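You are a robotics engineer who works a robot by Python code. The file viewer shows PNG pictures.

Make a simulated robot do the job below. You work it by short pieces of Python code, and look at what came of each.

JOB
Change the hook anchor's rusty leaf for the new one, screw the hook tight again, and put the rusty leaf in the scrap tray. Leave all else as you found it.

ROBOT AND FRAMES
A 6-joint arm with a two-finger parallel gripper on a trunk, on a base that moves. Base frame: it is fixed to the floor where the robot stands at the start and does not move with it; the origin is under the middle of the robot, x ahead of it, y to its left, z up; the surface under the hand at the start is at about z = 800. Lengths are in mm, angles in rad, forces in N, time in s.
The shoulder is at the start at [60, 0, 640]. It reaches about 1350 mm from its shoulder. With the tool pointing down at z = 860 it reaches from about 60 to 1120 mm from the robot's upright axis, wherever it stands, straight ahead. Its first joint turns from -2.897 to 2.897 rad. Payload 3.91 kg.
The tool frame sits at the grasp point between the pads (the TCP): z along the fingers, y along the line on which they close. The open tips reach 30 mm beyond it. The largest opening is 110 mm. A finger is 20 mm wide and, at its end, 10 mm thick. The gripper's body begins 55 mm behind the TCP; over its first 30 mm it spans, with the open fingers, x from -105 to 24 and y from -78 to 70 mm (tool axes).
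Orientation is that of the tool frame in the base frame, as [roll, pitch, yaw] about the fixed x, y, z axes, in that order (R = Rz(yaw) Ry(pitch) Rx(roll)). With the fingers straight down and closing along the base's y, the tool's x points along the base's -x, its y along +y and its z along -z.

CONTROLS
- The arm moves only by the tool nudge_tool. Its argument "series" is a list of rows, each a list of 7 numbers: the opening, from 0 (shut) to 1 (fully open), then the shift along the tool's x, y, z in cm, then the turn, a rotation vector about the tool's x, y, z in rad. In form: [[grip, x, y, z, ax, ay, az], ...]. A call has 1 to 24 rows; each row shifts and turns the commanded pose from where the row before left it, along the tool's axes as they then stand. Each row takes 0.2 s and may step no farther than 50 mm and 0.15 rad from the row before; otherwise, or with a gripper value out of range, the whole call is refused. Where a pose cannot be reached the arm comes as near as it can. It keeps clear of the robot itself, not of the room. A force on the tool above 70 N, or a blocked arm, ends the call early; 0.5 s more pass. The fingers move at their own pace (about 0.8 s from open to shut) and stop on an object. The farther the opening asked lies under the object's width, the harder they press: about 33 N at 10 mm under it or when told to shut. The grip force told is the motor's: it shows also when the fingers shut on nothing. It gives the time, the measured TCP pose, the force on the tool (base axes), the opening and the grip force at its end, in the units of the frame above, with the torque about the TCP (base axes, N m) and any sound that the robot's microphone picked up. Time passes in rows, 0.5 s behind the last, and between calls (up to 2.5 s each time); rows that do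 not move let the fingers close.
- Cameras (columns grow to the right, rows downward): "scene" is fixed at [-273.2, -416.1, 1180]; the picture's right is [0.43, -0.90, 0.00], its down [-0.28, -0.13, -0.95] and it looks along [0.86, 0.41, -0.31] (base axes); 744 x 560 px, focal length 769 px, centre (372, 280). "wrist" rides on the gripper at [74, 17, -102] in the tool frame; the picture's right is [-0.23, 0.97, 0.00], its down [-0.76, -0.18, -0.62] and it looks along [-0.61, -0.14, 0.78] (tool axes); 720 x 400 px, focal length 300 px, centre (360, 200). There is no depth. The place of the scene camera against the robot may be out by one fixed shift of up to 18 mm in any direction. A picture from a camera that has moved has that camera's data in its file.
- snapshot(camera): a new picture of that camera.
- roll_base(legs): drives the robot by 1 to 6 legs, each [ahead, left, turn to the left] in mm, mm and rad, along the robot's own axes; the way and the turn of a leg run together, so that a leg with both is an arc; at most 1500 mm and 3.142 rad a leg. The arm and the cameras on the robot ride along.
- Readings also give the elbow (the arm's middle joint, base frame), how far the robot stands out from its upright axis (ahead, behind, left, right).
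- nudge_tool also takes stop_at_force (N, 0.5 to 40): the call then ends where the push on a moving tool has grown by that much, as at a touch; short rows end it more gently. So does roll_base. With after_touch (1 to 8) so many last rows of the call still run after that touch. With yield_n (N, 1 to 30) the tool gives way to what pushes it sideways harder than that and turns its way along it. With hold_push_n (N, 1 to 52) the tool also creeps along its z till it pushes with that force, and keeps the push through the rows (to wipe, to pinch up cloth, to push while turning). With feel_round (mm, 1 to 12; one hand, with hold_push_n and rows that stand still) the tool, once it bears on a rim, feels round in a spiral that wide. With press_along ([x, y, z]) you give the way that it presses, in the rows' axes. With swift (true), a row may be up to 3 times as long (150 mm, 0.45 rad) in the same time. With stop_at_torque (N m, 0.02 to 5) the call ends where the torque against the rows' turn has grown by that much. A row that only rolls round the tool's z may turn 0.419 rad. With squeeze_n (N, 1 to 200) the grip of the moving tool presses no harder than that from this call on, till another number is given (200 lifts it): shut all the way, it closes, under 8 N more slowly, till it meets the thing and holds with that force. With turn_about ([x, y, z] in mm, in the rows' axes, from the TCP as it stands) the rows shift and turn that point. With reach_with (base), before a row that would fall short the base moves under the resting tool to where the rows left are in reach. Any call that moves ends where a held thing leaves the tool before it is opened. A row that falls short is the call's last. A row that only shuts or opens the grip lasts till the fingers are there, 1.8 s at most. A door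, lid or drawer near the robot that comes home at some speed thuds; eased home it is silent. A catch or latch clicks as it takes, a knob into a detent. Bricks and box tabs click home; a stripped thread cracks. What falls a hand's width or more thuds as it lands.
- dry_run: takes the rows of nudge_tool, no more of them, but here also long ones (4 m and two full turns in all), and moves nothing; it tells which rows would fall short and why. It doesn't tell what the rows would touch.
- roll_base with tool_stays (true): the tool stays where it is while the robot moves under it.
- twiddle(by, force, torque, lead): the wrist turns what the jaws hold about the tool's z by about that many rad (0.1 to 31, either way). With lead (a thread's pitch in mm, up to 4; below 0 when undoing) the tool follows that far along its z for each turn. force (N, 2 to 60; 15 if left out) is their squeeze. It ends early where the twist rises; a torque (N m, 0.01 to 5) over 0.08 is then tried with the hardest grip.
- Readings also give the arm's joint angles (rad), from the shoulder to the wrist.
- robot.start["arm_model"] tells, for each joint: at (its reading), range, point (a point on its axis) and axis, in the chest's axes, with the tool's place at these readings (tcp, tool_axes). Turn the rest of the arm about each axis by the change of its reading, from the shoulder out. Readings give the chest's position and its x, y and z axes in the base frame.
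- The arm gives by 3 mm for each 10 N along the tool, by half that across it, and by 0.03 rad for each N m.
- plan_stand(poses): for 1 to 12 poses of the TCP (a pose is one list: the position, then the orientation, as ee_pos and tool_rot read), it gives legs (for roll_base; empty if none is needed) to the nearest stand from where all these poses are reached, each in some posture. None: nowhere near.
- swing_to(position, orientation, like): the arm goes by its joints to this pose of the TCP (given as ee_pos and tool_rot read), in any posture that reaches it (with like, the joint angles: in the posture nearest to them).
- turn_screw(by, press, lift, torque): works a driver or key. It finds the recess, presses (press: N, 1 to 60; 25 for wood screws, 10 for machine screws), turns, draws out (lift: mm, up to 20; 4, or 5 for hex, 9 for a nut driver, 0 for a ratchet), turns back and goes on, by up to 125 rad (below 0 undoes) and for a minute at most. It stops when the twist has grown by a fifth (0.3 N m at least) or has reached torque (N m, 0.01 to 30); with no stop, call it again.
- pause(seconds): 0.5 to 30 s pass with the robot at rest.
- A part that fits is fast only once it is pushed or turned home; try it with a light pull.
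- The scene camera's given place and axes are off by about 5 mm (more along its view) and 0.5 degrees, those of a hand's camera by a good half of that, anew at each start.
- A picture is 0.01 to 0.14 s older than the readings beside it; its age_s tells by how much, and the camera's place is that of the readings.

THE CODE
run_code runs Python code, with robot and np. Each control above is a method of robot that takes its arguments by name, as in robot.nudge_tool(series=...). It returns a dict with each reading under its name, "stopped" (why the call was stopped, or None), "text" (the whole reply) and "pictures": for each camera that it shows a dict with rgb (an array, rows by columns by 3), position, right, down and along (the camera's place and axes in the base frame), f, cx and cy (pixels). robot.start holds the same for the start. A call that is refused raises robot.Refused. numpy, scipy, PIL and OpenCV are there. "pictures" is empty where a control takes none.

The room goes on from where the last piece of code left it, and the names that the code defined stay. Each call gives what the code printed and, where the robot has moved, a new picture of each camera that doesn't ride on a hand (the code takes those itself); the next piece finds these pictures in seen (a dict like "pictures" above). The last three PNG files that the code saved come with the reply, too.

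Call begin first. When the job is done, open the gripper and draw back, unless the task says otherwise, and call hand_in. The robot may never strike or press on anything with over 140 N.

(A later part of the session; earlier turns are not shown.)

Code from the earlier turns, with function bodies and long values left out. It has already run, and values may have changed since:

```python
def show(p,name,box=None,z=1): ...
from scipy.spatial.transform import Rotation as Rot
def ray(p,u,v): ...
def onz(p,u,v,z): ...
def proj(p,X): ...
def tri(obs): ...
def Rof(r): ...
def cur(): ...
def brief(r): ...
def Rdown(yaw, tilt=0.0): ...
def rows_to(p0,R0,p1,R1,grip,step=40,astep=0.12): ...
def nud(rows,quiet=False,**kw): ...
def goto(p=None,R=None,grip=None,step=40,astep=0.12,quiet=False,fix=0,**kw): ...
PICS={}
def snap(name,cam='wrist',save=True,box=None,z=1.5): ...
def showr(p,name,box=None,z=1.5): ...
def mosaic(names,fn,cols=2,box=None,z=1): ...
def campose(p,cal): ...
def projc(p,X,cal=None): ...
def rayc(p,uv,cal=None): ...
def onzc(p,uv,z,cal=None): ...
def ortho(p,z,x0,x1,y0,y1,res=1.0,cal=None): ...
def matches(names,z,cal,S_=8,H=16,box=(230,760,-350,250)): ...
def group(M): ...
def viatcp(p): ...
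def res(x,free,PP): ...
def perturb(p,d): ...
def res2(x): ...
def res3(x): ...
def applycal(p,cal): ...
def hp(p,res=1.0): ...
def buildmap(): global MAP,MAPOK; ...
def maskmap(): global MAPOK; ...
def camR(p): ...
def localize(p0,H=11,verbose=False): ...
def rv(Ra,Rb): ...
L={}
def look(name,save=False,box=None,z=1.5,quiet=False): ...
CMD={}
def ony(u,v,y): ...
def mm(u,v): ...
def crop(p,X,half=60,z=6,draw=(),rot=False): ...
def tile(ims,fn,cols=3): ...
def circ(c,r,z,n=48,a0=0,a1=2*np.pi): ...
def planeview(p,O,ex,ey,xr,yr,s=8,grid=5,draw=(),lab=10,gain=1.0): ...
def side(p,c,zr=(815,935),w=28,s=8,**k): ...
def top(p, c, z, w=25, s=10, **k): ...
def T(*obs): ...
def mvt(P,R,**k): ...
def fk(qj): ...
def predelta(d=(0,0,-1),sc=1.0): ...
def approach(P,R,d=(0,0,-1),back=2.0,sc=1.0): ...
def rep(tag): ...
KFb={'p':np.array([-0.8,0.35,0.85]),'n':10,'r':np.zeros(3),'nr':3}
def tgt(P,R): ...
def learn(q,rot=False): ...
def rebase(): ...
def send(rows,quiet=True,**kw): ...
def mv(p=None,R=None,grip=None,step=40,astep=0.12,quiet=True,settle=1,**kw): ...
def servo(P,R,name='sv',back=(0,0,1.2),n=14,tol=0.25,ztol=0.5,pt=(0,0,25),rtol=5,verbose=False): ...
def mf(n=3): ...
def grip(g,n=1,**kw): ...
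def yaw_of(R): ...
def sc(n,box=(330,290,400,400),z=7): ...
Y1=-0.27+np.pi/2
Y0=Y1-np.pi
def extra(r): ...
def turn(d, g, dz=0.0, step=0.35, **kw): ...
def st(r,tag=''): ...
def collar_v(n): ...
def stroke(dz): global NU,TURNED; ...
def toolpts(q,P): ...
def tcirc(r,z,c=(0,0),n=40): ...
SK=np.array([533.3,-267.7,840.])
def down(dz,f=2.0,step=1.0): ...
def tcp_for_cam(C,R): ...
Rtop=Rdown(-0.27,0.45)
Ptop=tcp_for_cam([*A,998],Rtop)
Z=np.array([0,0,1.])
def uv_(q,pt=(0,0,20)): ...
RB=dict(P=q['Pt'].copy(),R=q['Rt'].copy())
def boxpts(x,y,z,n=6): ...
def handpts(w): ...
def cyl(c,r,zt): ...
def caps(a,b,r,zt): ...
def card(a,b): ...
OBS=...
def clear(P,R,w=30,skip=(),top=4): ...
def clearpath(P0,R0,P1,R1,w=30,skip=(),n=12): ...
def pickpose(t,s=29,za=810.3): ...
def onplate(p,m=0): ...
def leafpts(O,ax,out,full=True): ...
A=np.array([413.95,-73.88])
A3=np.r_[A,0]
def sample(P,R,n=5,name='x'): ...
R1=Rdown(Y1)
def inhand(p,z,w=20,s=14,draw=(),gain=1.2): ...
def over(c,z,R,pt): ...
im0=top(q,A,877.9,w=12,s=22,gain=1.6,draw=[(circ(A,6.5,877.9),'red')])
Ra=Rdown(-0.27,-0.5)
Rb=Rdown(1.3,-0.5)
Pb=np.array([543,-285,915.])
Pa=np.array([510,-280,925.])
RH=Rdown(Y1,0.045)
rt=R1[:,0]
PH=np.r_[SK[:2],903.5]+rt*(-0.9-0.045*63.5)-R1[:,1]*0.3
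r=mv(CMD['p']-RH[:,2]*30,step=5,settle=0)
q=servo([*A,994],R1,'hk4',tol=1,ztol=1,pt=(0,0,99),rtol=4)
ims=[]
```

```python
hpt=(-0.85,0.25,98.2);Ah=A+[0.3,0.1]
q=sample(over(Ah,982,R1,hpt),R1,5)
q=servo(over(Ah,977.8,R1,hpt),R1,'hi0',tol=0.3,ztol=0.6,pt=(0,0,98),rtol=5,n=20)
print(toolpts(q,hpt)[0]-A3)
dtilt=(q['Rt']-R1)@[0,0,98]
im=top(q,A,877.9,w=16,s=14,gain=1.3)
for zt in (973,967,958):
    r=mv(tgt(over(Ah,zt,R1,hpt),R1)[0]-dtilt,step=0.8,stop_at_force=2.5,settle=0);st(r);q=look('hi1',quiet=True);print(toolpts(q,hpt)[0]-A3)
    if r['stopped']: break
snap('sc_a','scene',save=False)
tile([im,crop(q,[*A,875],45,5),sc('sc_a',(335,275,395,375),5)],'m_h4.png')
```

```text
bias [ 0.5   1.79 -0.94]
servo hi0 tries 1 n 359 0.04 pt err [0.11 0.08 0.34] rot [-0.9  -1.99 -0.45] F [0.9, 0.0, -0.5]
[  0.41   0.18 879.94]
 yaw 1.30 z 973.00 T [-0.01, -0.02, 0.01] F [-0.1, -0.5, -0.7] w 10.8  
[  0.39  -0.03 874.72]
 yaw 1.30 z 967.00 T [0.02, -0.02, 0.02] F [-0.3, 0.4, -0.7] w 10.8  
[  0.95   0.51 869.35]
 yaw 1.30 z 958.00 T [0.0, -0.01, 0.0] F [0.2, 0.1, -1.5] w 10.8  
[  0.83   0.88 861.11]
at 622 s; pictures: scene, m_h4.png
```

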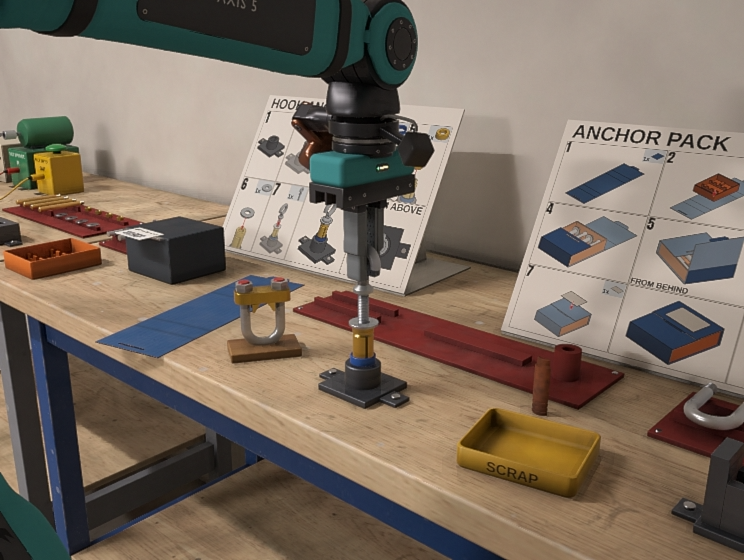

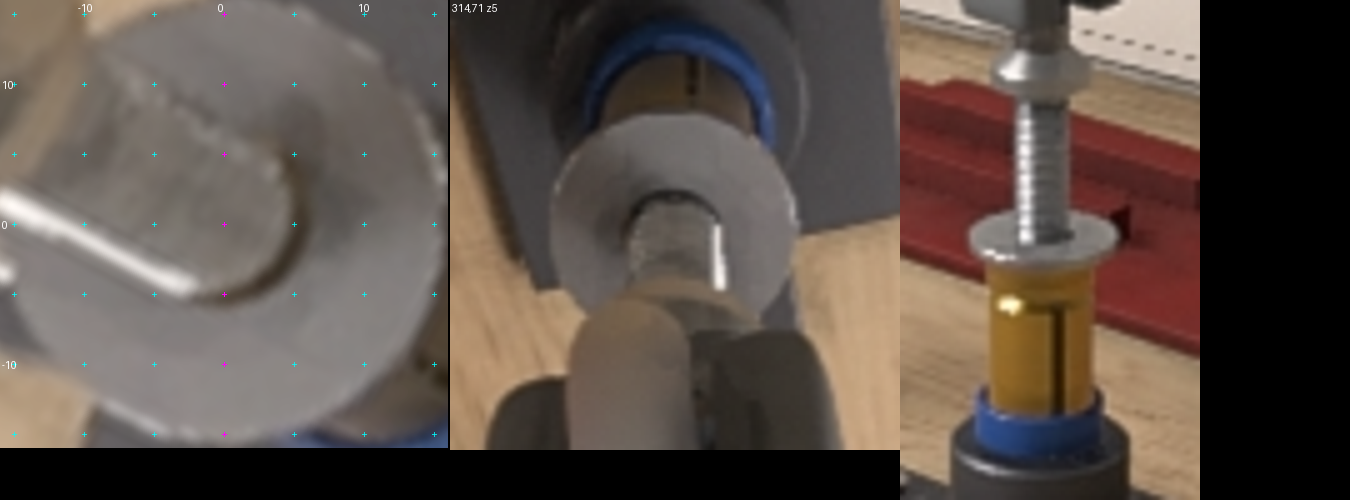

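```python
Ah=A+[-0.15,-0.15]
for zt in (947,938,930):
    r=mv(tgt(over(Ah,zt,R1,hpt),R1)[0]-dtilt,step=1.0 if zt>935 else 0.6,stop_at_force=3,settle=0);st(r);q=look('hi2',quiet=True);print(toolpts(q,hpt)[0]-A3)
    if r['stopped']: KFb['p']=q['Pt']-CMD['p'];break
snap('sc_in','scene',save=False);print(collar_v('sc_in'),mf(4))
tile([sc(n,(335,285,395,375),7) for n in('sc_u14','sc_in')],'m_h5.png')
```

```text
yaw 1.30 z 947.00 T [0.02, 0.02, 0.02] F [0.2, -0.2, -0.9] w 10.8  
[  0.94   0.8  851.19]
 yaw 1.30 z 938.00 T [-0.02, -0.01, -0.01] F [0.7, -0.3, -1.3] w 10.8  
[  0.27  -0.22 841.2 ]
t 630.2 pos [413.8, -75.7, 933.2] rot [-3.14, 0.002, -1.842] F [0.1, 0.1, 0.6] T [0.03, 0.01, -0.03] w 10.8 ff 33.0 stop stopped in row 14: the force on the tool changed by as much as was asked; the commanded pose now lies on the row's line, as far along as the tool got
    joints allow a turn about the tool's z of: [4.363, -1.396] | stopped in row 14: the force on the tool changed by as much as was asked; the commanded pose now lies on the row's line, as far along as the tool got
 yaw 1.30 z 933.20 T [0.03, 0.01, -0.03] F [0.1, 0.1, 0.6] w 10.8 stopped in row 14: the force on the tool changed by as much as was asked; the commanded pose now lies on the row's line, as far along as the tool got ["stopped in row 14: the force on the tool changed by as much as was asked; the commanded pose now lies on the row's line, as far along as the tool got"]
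[  0.29   0.21 835.35]
311.7512355847994 [0.08 0.33 0.16]
at 631 s; pictures: scene, m_h5.png
```

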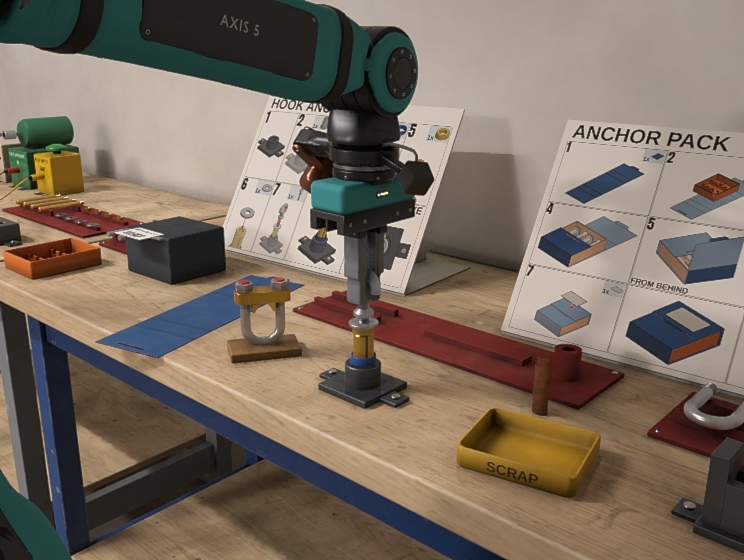

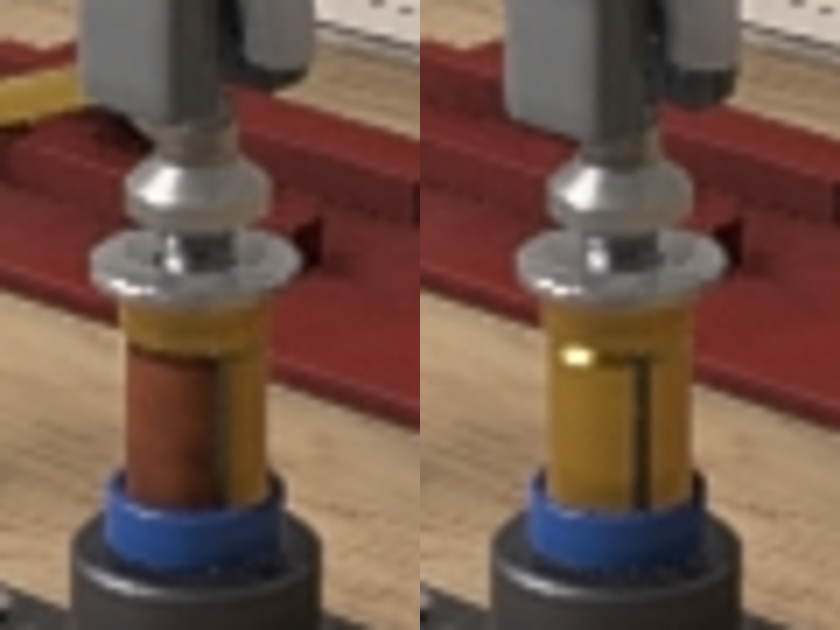

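```python
def turn_ax(d,g,dz,pt=(0,0,0),step=0.25,**kw):
    n=int(np.ceil(abs(d)/step));pt=np.array([pt[0],pt[1],0.]);rows=[]
    dR=Rot.from_rotvec([0,0,-d/n]).as_matrix();sh=pt-dR@pt+[0,0,-dz/n]
    return send([[g,*map(float,sh/10),0,0,float(-d/n)]]*n,**kw)
r=mv(CMD['p']+[0,0,-0.9],settle=0);st(r)
DONE=0
for k in range(4):
    r=turn_ax(-np.pi/4,0,-0.22,hpt,step=0.15,stop_at_torque=0.25);DONE+=np.pi/4;snap('tmp','scene',save=False);st(r,'v %.2f'%collar_v('tmp'))
    if r['stopped']: break
q=look('sc0')
```

```text
yaw 1.30 z 932.65 T [0.04, -0.01, -0.03] F [-0.2, -0.2, -0.8] w 10.8  
v 312.10 yaw 0.51 z 932.43 T [0.11, 0.0, 0.01] F [0.0, 0.8, 3.2] w 10.8  
v 311.98 yaw -0.27 z 932.21 T [0.09, 0.03, 0.01] F [0.1, 0.7, -0.3] w 10.8  
v 311.98 yaw -1.06 z 931.99 T [-0.01, 0.21, 0.01] F [-2.8, -0.7, 0.0] w 10.8  
v 312.54 yaw -1.84 z 931.77 T [0.05, 0.02, -0.02] F [-0.1, 0.2, 0.3] w 10.8  
sc0 n 147 err 0.05 tool [413.75 -73.68 932.75] cmd-err [-0.03  0.25  1.33] [-2.61  1.35  0.13]
at 638 s; pictures: scene
```

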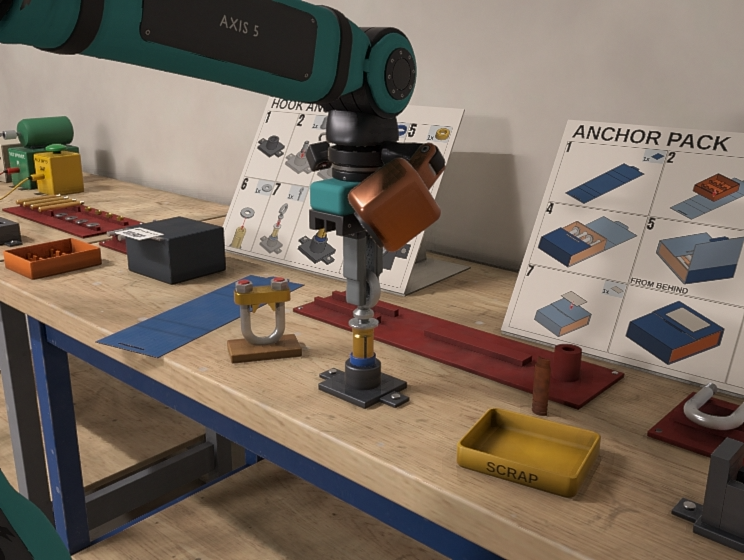

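```python
def back_and_grip(z):
    grip(0.55);turn(Y1-yaw_of(CMD['R']),0.55,step=0.41)
    mvt([*A,z],R1,settle=0);q=look('x',quiet=True);learn(q,True)
    grip(0.2);return grip(0.0)
ZG=932.3;ND=0
for i in range(6):
    r=back_and_grip(ZG)
    r=turn(-np.pi,0,dz=-1.0,step=0.25,stop_at_torque=0.2);ZG-=0.875;ND+=1;DONE+=np.pi
    snap(f'sc_d{ND}','scene',save=False);st(r,'%d turns %.2f v %.2f'%(ND,DONE/2/np.pi,collar_v(f'sc_d{ND}')))
    if r['stopped'] or np.linalg.norm(r['force'])>12: break
tile([sc(f'sc_d{k}',(340,285,390,375),5) for k in range(1,ND+1)],'m_d.png',cols=6)
```

```text
1 turns 1.00 v 313.38 yaw -1.84 z 931.70 T [0.18, 0.08, 0.02] F [-0.7, 1.4, -0.3] w 10.7  
2 turns 1.50 v 314.08 yaw -1.84 z 930.82 T [0.13, -0.13, 0.03] F [1.1, 1.3, 3.0] w 10.6  
3 turns 2.00 v 314.67 yaw -1.84 z 929.58 T [0.01, 0.11, 0.05] F [-1.3, 0.8, 3.0] w 10.7  
4 turns 2.50 v 315.85 yaw -1.84 z 928.52 T [-0.07, -0.04, 0.05] F [1.0, 0.3, -0.1] w 10.9  
5 turns 3.00 v 316.61 yaw -1.84 z 927.56 T [0.1, -0.01, 0.0] F [-0.2, 0.4, -0.7] w 10.6  
6 turns 3.50 v 317.49 yaw -1.83 z 926.81 T [0.05, 0.01, 0.02] F [-0.3, 1.6, 2.3] w 10.7
at 685 s; pictures: scene, m_d.png
```

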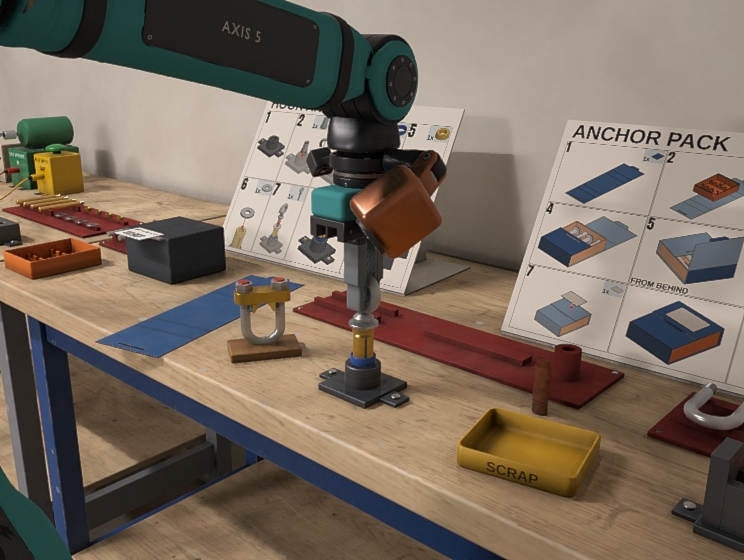

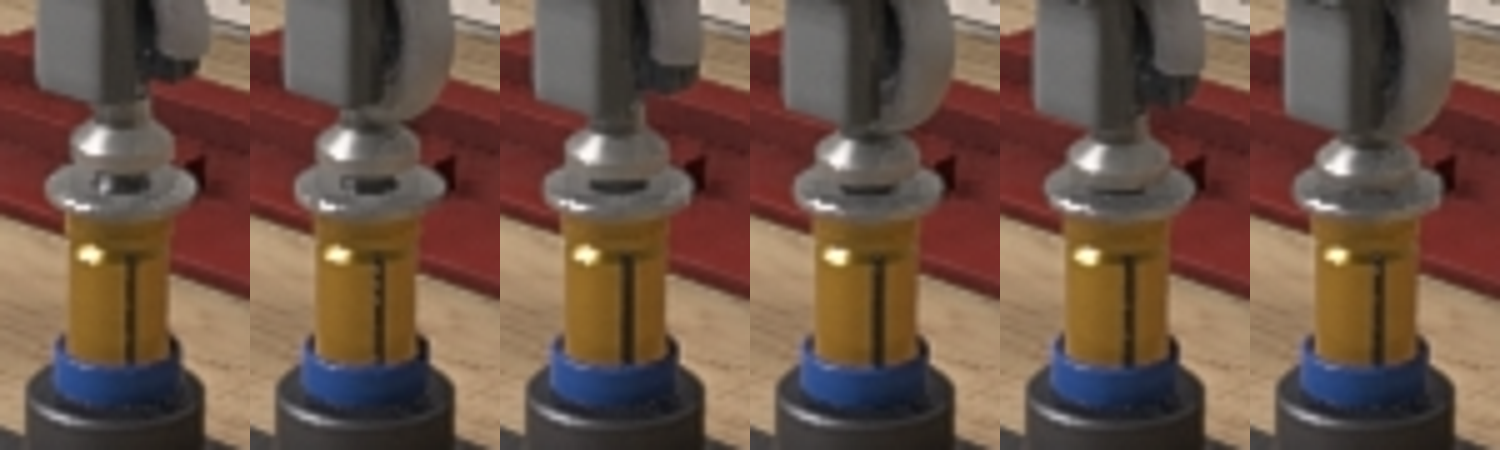

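```python
def fine(step,tmax,lead=1.75):
    global DONE
    while yaw_of(CMD['R'])>Y0+0.01:
        d=min(step,yaw_of(CMD['R'])-Y0)
        r=turn(-d,0,dz=-lead*d/2/np.pi,step=0.1,stop_at_torque=0.25);DONE+=d
        snap('tmp','scene',save=False);st(r,'turns %.2f v %.2f'%(DONE/2/np.pi,collar_v('tmp')))
        if r['stopped'] or r['ft_torque'][2]>tmax: return True
    return False
r=back_and_grip(ZG);ZG-=0.875
hit=fine(np.pi/4,0.12)
if not hit:
    r=back_and_grip(ZG);ZG-=0.875
    hit=fine(np.pi/8,0.12)
snap('sc_a','scene',save=False);tile([sc(n,(335,285,395,375),7) for n in('sc_h3','sc_a')],'m_d2.png')
```

```text
turns 3.62 v 317.71 yaw 0.52 z 926.78 T [0.01, 0.16, 0.04] F [-1.8, -0.3, 2.9] w 10.7  
turns 3.75 v 317.45 yaw -0.26 z 926.56 T [0.15, 0.09, 0.04] F [-0.9, 0.1, 0.6] w 10.7  
turns 3.88 v 317.46 yaw -1.05 z 926.34 T [0.08, -0.03, 0.05] F [-0.1, 2.1, -1.6] w 10.7  
turns 4.00 v 318.33 yaw -1.83 z 926.12 T [0.24, 0.03, 0.0] F [-0.8, 1.2, -0.2] w 10.7  
turns 4.06 v 318.21 yaw 0.91 z 926.02 T [0.09, 0.03, 0.07] F [0.1, 1.0, 0.0] w 10.9  
turns 4.12 v 318.26 yaw 0.52 z 925.91 T [0.16, 0.01, 0.02] F [0.1, 1.2, 0.3] w 10.9  
turns 4.19 v 317.23 yaw 0.13 z 925.80 T [-0.02, -0.06, 0.01] F [0.4, -0.4, 0.2] w 10.9  
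turns 4.25 v 317.66 yaw -0.26 z 925.70 T [0.1, 0.02, 0.04] F [0.1, 0.4, -0.3] w 10.9  
turns 4.31 v 317.43 yaw -0.66 z 925.59 T [0.06, -0.05, 0.01] F [1.5, 1.2, 0.1] w 10.9  
turns 4.37 v 317.17 yaw -1.05 z 925.48 T [0.19, 0.04, 0.06] F [-1.0, 1.3, -0.3] w 10.9  
turns 4.44 v 317.23 yaw -1.44 z 925.37 T [-0.02, -0.05, 0.02] F [0.5, 0.1, -0.6] w 10.9  
turns 4.50 v 318.12 yaw -1.83 z 925.26 T [0.22, 0.08, 0.01] F [-0.9, 1.9, 0.2] w 10.9
at 713 s; pictures: scene, m_d2.png
```

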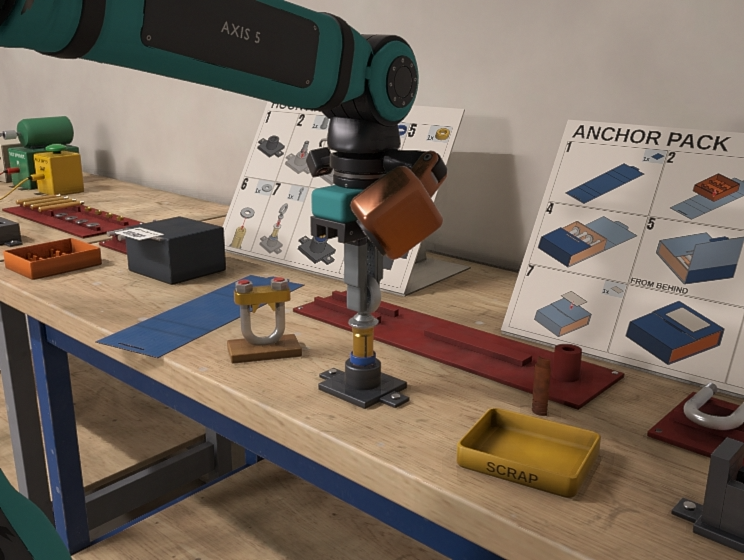

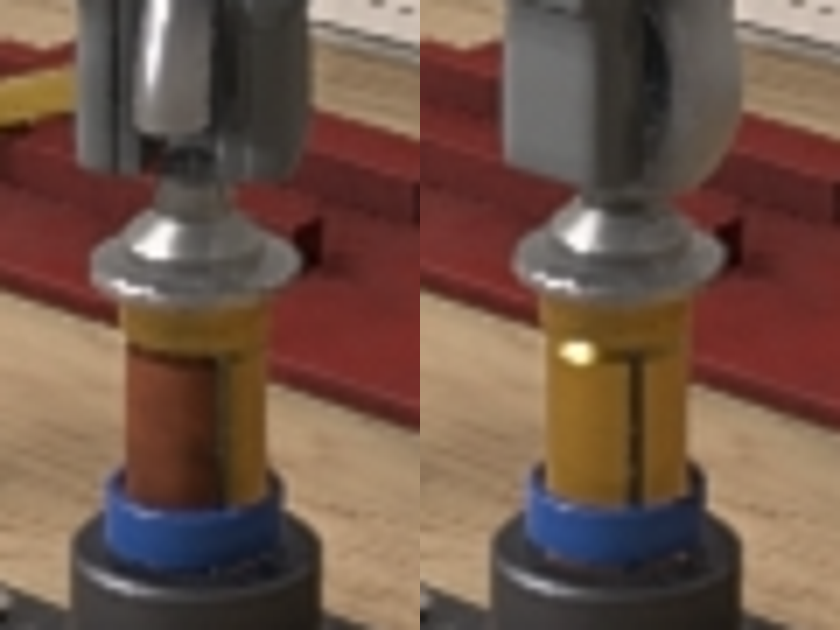

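```python
grip(0.55);snap('sc_o1','scene',save=False)
turn(-0.27-yaw_of(CMD['R']),0.55,step=0.4);snap('sc_o2','scene',save=False);q=look('o2');print(collar_v('sc_o1'),collar_v('sc_o2'),collar_v('sc_h0'),q['Pt'])
tile([sc(n,(340,300,390,380),9) for n in('sc_h0','sc_a','sc_o1')],'m_d3.png')
for n in('sc_h0','sc_u2','sc_cap','sc_d3','sc_a','sc_o1'):
    x=PICS[n]['rgb'].astype(float);print(n,'ring b',np.round(x[354:368,360:366,2].mean(1)).astype(int),'washer',np.round(x[322:331,358:366,2].mean(1)).astype(int))
```

```text
o2 n 301 err 0.04 tool [414.   -74.58 925.86] cmd-err [ 1.19 -0.31  1.18] [-2.84 -1.32  2.1 ]
318.24484181563514 318.2548209365933 319.21536523925164 [414.   -74.58 925.86]
sc_h0 ring b [20 21 25 43 81 99 88 84 82 80 74 67 52 46] washer [105  72  82  85  81  91  80  64  46]
sc_u2 ring b [20 21 28 53 94 94 84 81 81 79 72 64 50 46] washer [65 71 71 72 79 85 72 50 32]
sc_cap ring b [26 26 33 56 83 94 86 83 82 79 72 65 55 44] washer [25  1  0 23 90 74 35 27 32]
sc_d3 ring b [28 27 34 58 86 96 87 85 84 81 73 65 54 45] washer [43 63 93 97 98 86 72 54 36]
sc_a ring b [26 30 47 76 92 88 89 88 87 83 73 56 45 40] washer [68 76 75 80 94 77 62 44 31]
sc_o1 ring b [29 26 33 52 77 90 86 85 83 81 74 64 53 44] washer [70 71 73 74 76 85 75 56 38]
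at 716 s; pictures: scene, m_d3.png
```

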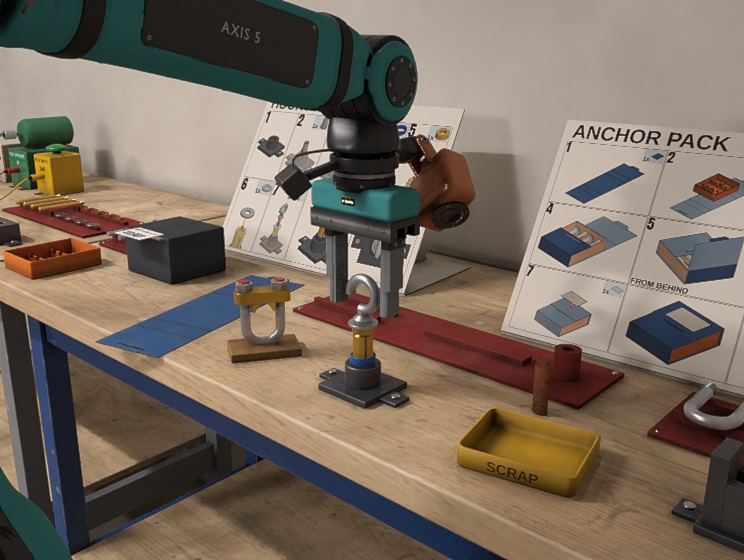

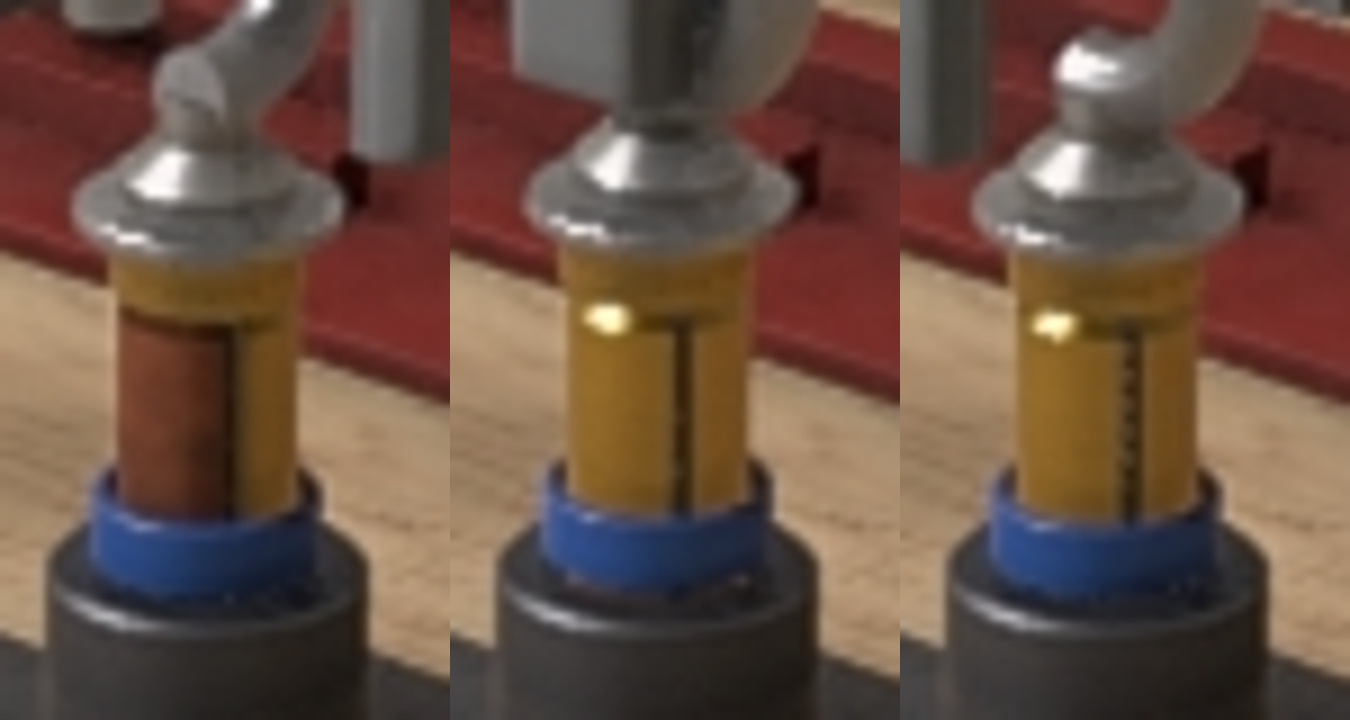

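```python
turn(Y1-yaw_of(CMD['R']),0.55,step=0.4)
q=sample([*A,926.3],R1,5)
q=servo([*A,926.3],R1,'f0',tol=0.4,ztol=0.6,pt=(0,0,15),rtol=6)
grip(0.2);r=grip(0.0);st(r)
r=mv(CMD['p']+[0,0,-1.2],settle=0);st(r)
hit=fine(np.pi/6,0.12)
snap('sc_a','scene',save=False);tile([sc(n,(340,300,390,380),9) for n in('sc_h0','sc_a')],'m_d4.png')
```

```text
bias [1.06 0.55 1.13]
servo f0 tries 12 n 285 0.04 pt err [-0.03 -0.05  0.21] rot [1.01 2.22 5.45] F [-0.1, 0.2, 0.0]
 yaw 1.31 z 926.33 T [-0.01, -0.04, 0.03] F [0.0, 0.2, -0.5] w 10.7  
 yaw 1.31 z 925.13 T [-0.03, -0.03, 0.02] F [0.5, -0.6, 1.7] w 10.7  
turns 4.58 v 318.89 yaw 0.78 z 924.98 T [0.04, 0.0, 0.03] F [0.5, 1.3, 3.1] w 10.7  
turns 4.67 v 319.07 yaw 0.26 z 924.83 T [-0.11, -0.08, 0.05] F [1.0, -0.6, 2.4] w 10.7  
turns 4.75 v 319.13 yaw -0.27 z 924.69 T [0.03, -0.01, 0.03] F [-1.0, 1.1, 3.2] w 10.7  
turns 4.83 v 319.31 yaw -0.79 z 924.54 T [-0.07, -0.07, 0.09] F [0.7, -0.6, 3.2] w 10.7  
turns 4.92 v 319.09 yaw -1.31 z 924.40 T [0.02, -0.04, 0.09] F [0.3, 0.2, 2.9] w 10.7  
turns 5.00 v 319.24 yaw -1.84 z 924.25 T [-0.01, 0.12, 0.18] F [-2.0, -0.3, 0.1] w 10.7
at 745 s; pictures: scene, m_d4.png
```

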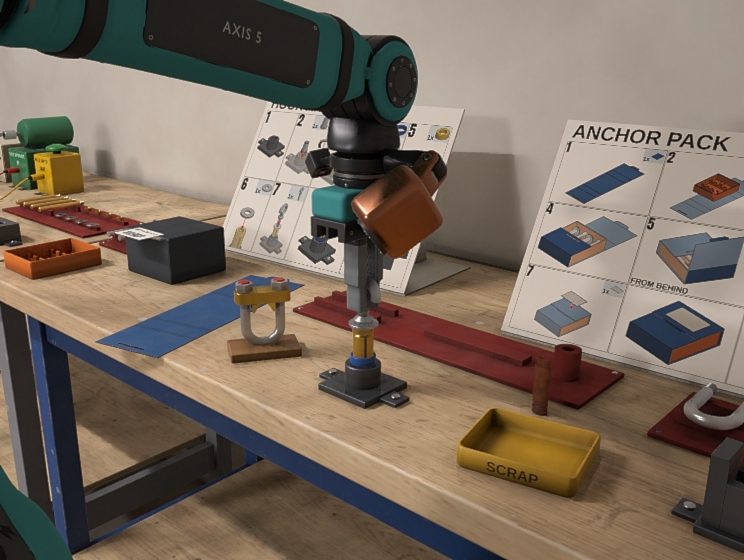

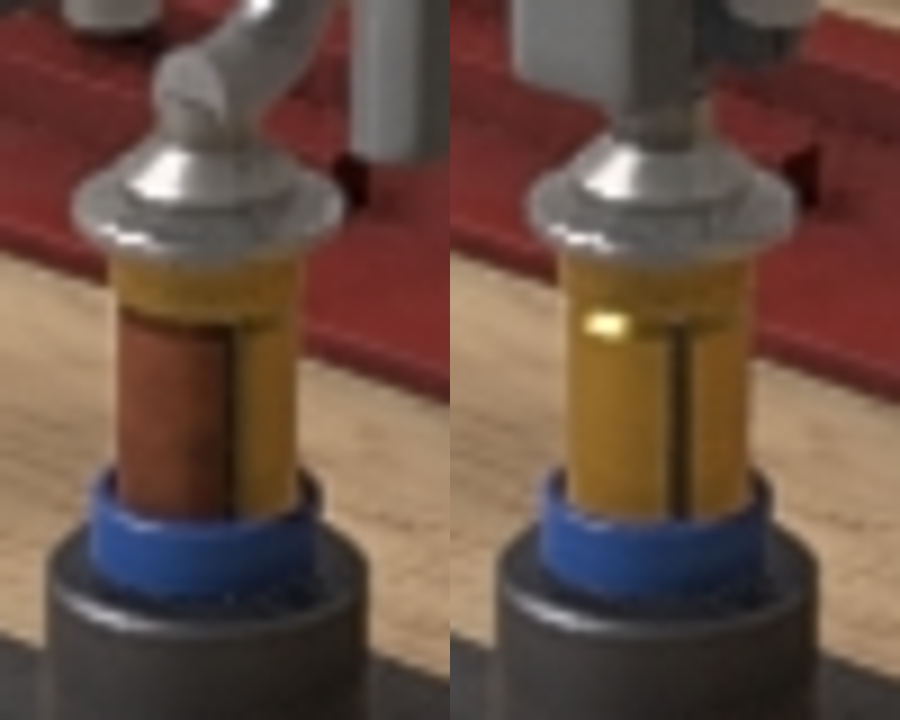

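```python
grip(0.55);turn(Y1-yaw_of(CMD['R']),0.55,step=0.41)
q=servo([*A,925.3],R1,'f1',tol=0.4,ztol=0.6,pt=(0,0,15),rtol=6)
grip(0.2);r=grip(0.0);st(r)
r=mv(CMD['p']+[0,0,-1.0],settle=0);st(r)
for k in range(12):
    d=np.pi/2/12
    r=turn(-d,0,dz=-0.02,step=0.05);DONE+=d
    T_=np.mean([r['ft_torque'][2]]+[send([[0,0,0,0,0,0,0]])['ft_torque'][2] for _ in range(1)])
    st(r,'read yaw %.3f Tz %.2f'%(yaw_of(cur()[1]),T_))
    if r['stopped'] or T_>0.5: break
q=look('f2');snap('sc_a','scene',save=False)
tile([sc(n,(340,300,390,380),7) for n in('sc_h0','sc_a')]+[crop(q,[*A,880],70,4)],'m_d5.png')
```

```text
servo f1 tries 4 n 279 0.04 pt err [-0.04  0.24  0.6 ] rot [3.43 3.67 0.15] F [0.5, -0.6, -0.3]
 yaw 1.30 z 925.37 T [0.12, 0.01, 0.05] F [0.2, 0.2, -0.7] w 10.6  
 yaw 1.30 z 924.37 T [0.12, 0.03, 0.04] F [-0.5, 0.7, 3.0] w 10.6  
read yaw 1.177 Tz 0.15 yaw 1.17 z 924.35 T [0.04, 0.02, 0.15] F [1.1, 1.6, 2.4] w 10.6  
read yaw 1.047 Tz 0.18 yaw 1.04 z 924.33 T [0.09, 0.03, 0.19] F [0.3, 0.5, 2.1] w 10.6  
read yaw 0.918 Tz 0.18 yaw 0.91 z 924.31 T [0.04, -0.01, 0.22] F [0.5, 0.1, -0.6] w 10.6  
read yaw 0.791 Tz 0.21 yaw 0.78 z 924.29 T [0.08, -0.02, 0.25] F [0.0, 1.1, 2.8] w 10.6  
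read yaw 0.654 Tz 0.24 yaw 0.65 z 924.27 T [0.05, 0.01, 0.28] F [-0.7, 1.4, 2.3] w 10.6  
read yaw 0.528 Tz 0.25 yaw 0.52 z 924.25 T [-0.03, -0.04, 0.3] F [1.1, -0.7, 2.7] w 10.6  
read yaw 0.397 Tz 0.26 yaw 0.39 z 924.23 T [0.08, 0.01, 0.3] F [-0.4, -0.2, 2.8] w 10.6  
read yaw 0.265 Tz 0.29 yaw 0.26 z 924.21 T [0.04, -0.01, 0.32] F [-1.1, 1.3, 2.7] w 10.6  
read yaw 0.133 Tz 0.34 yaw 0.13 z 924.19 T [0.12, 0.02, 0.41] F [-0.1, 0.5, 2.2] w 10.6  
read yaw 0.007 Tz 0.35 yaw -0.00 z 924.17 T [0.2, 0.07, 0.41] F [-0.2, 1.3, 0.4] w 10.6  
read yaw -0.123 Tz 0.43 yaw -0.13 z 924.15 T [0.19, 0.07, 0.45] F [-1.0, 1.2, 0.3] w 10.6  
read yaw -0.244 Tz 0.70 yaw -0.27 z 924.13 T [0.26, 0.06, 0.73] F [-0.3, 2.4, -0.6] w 11.1  
f2 n 346 err 0.05 tool [413.71 -73.93 925.38] cmd-err [1.04 0.76 3.11] [ 2.58 -1.92 23.77]
at 768 s; pictures: scene, m_d5.png
```

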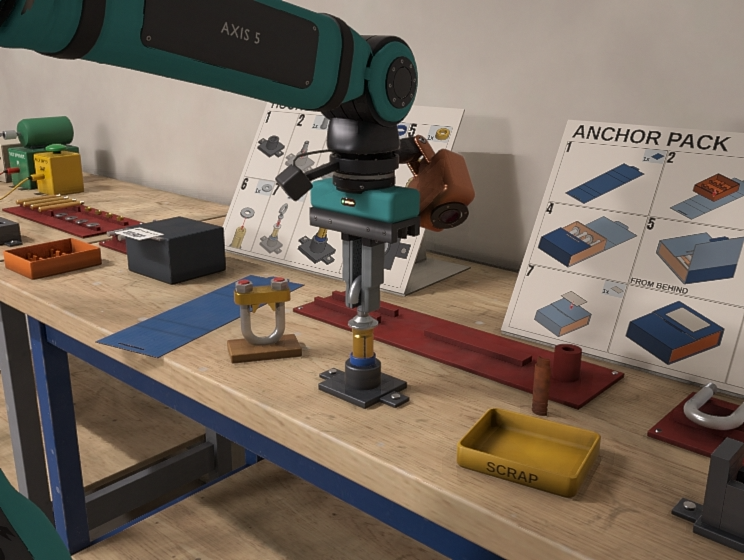

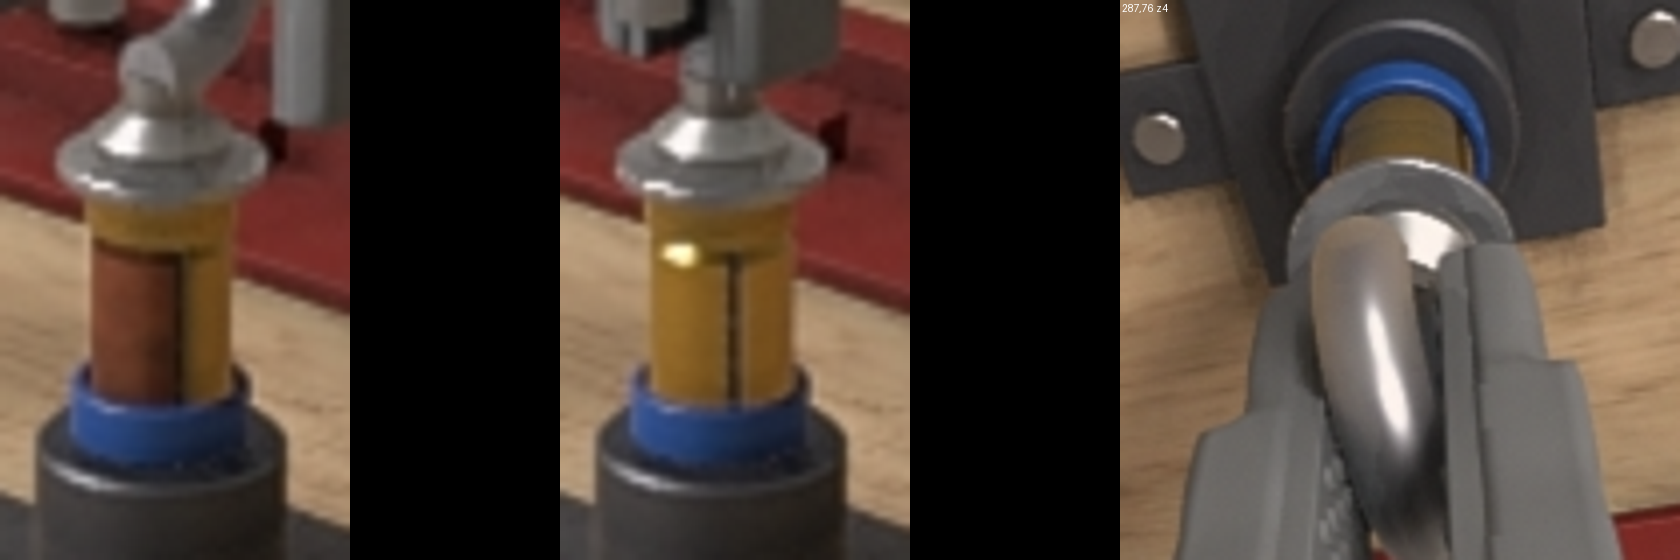

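```python
r=turn(0.025,0,dz=0,step=0.05);st(r)
grip(0.2);r=grip(0.55);st(r);q=look('f3');snap('sc_f3','scene',save=False)
mv(CMD['p']+[0,0,40],step=10);q=look('x');learn(q)
q=servo([*A,965],Rdown(-0.27),'f4',tol=1,ztol=1,rtol=8)
OBS['anchor']=cyl(A,22,932)
mv(CMD['p']+[0,0,25],grip=1.0,step=10)
Rb2=Rdown(-0.27,-0.6)
mvt([380,-70,990],Rb2);mvt([385,-70,930],Rb2,step=15);mvt([400,-75,895],Rb2,step=10);q=look('f5')
mvt([400,-75,985],Rb2,step=15)
tile([top(L[n],A,920,w=26,s=10) for n in('h1','f3')]+[sc(n,(335,270,395,380),5) for n in('sc_h0','sc_f3')],'m_f.png',cols=4)
tile([side(L[n],A,s=9,zr=(815,920)) for n in('b2','f5')],'m_f2.png')
```

```text
yaw -0.24 z 924.13 T [0.21, 0.0, 0.5] F [-0.4, 0.9, -0.3] w 11.0  
 yaw -0.24 z 924.13 T [0.0, -0.04, 0.03] F [0.4, 0.7, 0.3] w 60.0  
f3 n 316 err 0.04 tool [413.54 -73.9  925.47] cmd-err [0.87 0.8  3.2 ] [ 1.01 -0.94 -4.5 ]
x n 406 err 0.04 tool [413.68 -75.37 963.74] cmd-err [ 1.01 -0.68  1.47] [ 0.84 -1.63 -4.42]
servo f4 tries 2 n 420 0.04 pt err [ 0.24 -0.74  0.31] rot [-3.41 -2.2   3.89] F [-0.8, 0.0, 0.1]
f5 n 399 err 0.08 tool [397.92 -74.63 894.8 ] cmd-err [-0.71  0.81  1.56] [-2.36 -2.46 -2.69]
view az -21.3 right [-0.36 -0.93  0.  ] elev at 870 25.9
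view az -21.3 right [-0.36 -0.93  0.  ] elev at 870 25.4
at 780 s; pictures: scene, m_f2.png
```

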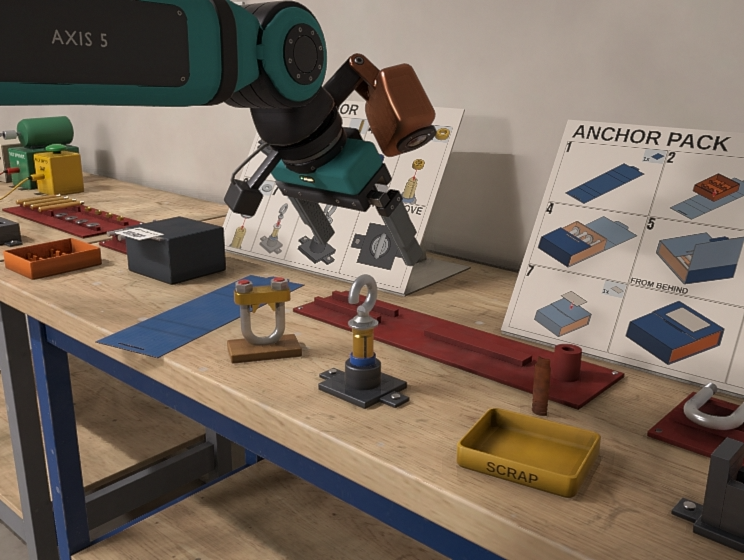

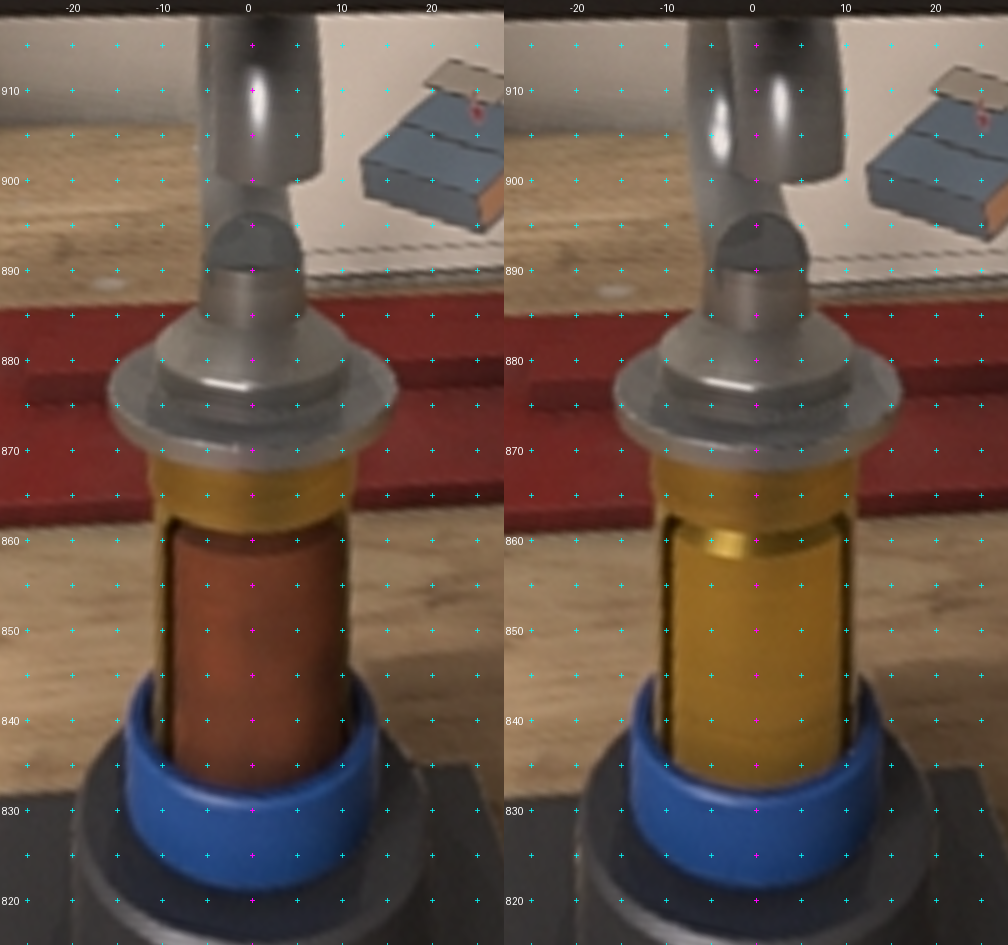

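```python
mvt([400,-200,1000],Rdown(-0.27,0));mvt([390,-275,960],Rdown(-0.27,0.1));q=look('tr0');learn(q,True)
RO=toolpts(dict(Pt=RB['P'],Rt=RB['R']),[-14.7,0.0,2.1])[0];print(RO)
RS_=dict(O=RO,ax=-Z,out=RB['R'][:,0])
tile([top(q,[345,-275],z,w=80,s=5,grid=10,lab=20) for z in(803,826)]+[top(L['f3'],[345,-275],826,w=80,s=5,grid=10,lab=20)],'m_t.png',cols=2)
crop(q,RO+[0,0,-30],50,6,draw=[(leafpts(**RS_),'cyan')]).save('m_t2.png')
```

```text
tr0 n 352 err 0.06 tool [ 387.71 -273.81  960.22] cmd-err [-0.92  1.62  1.97] [0.22 1.51 1.83]
[ 449.94 -262.64  861.12]
at 784 s; pictures: scene, m_t.png, m_t2.png
```

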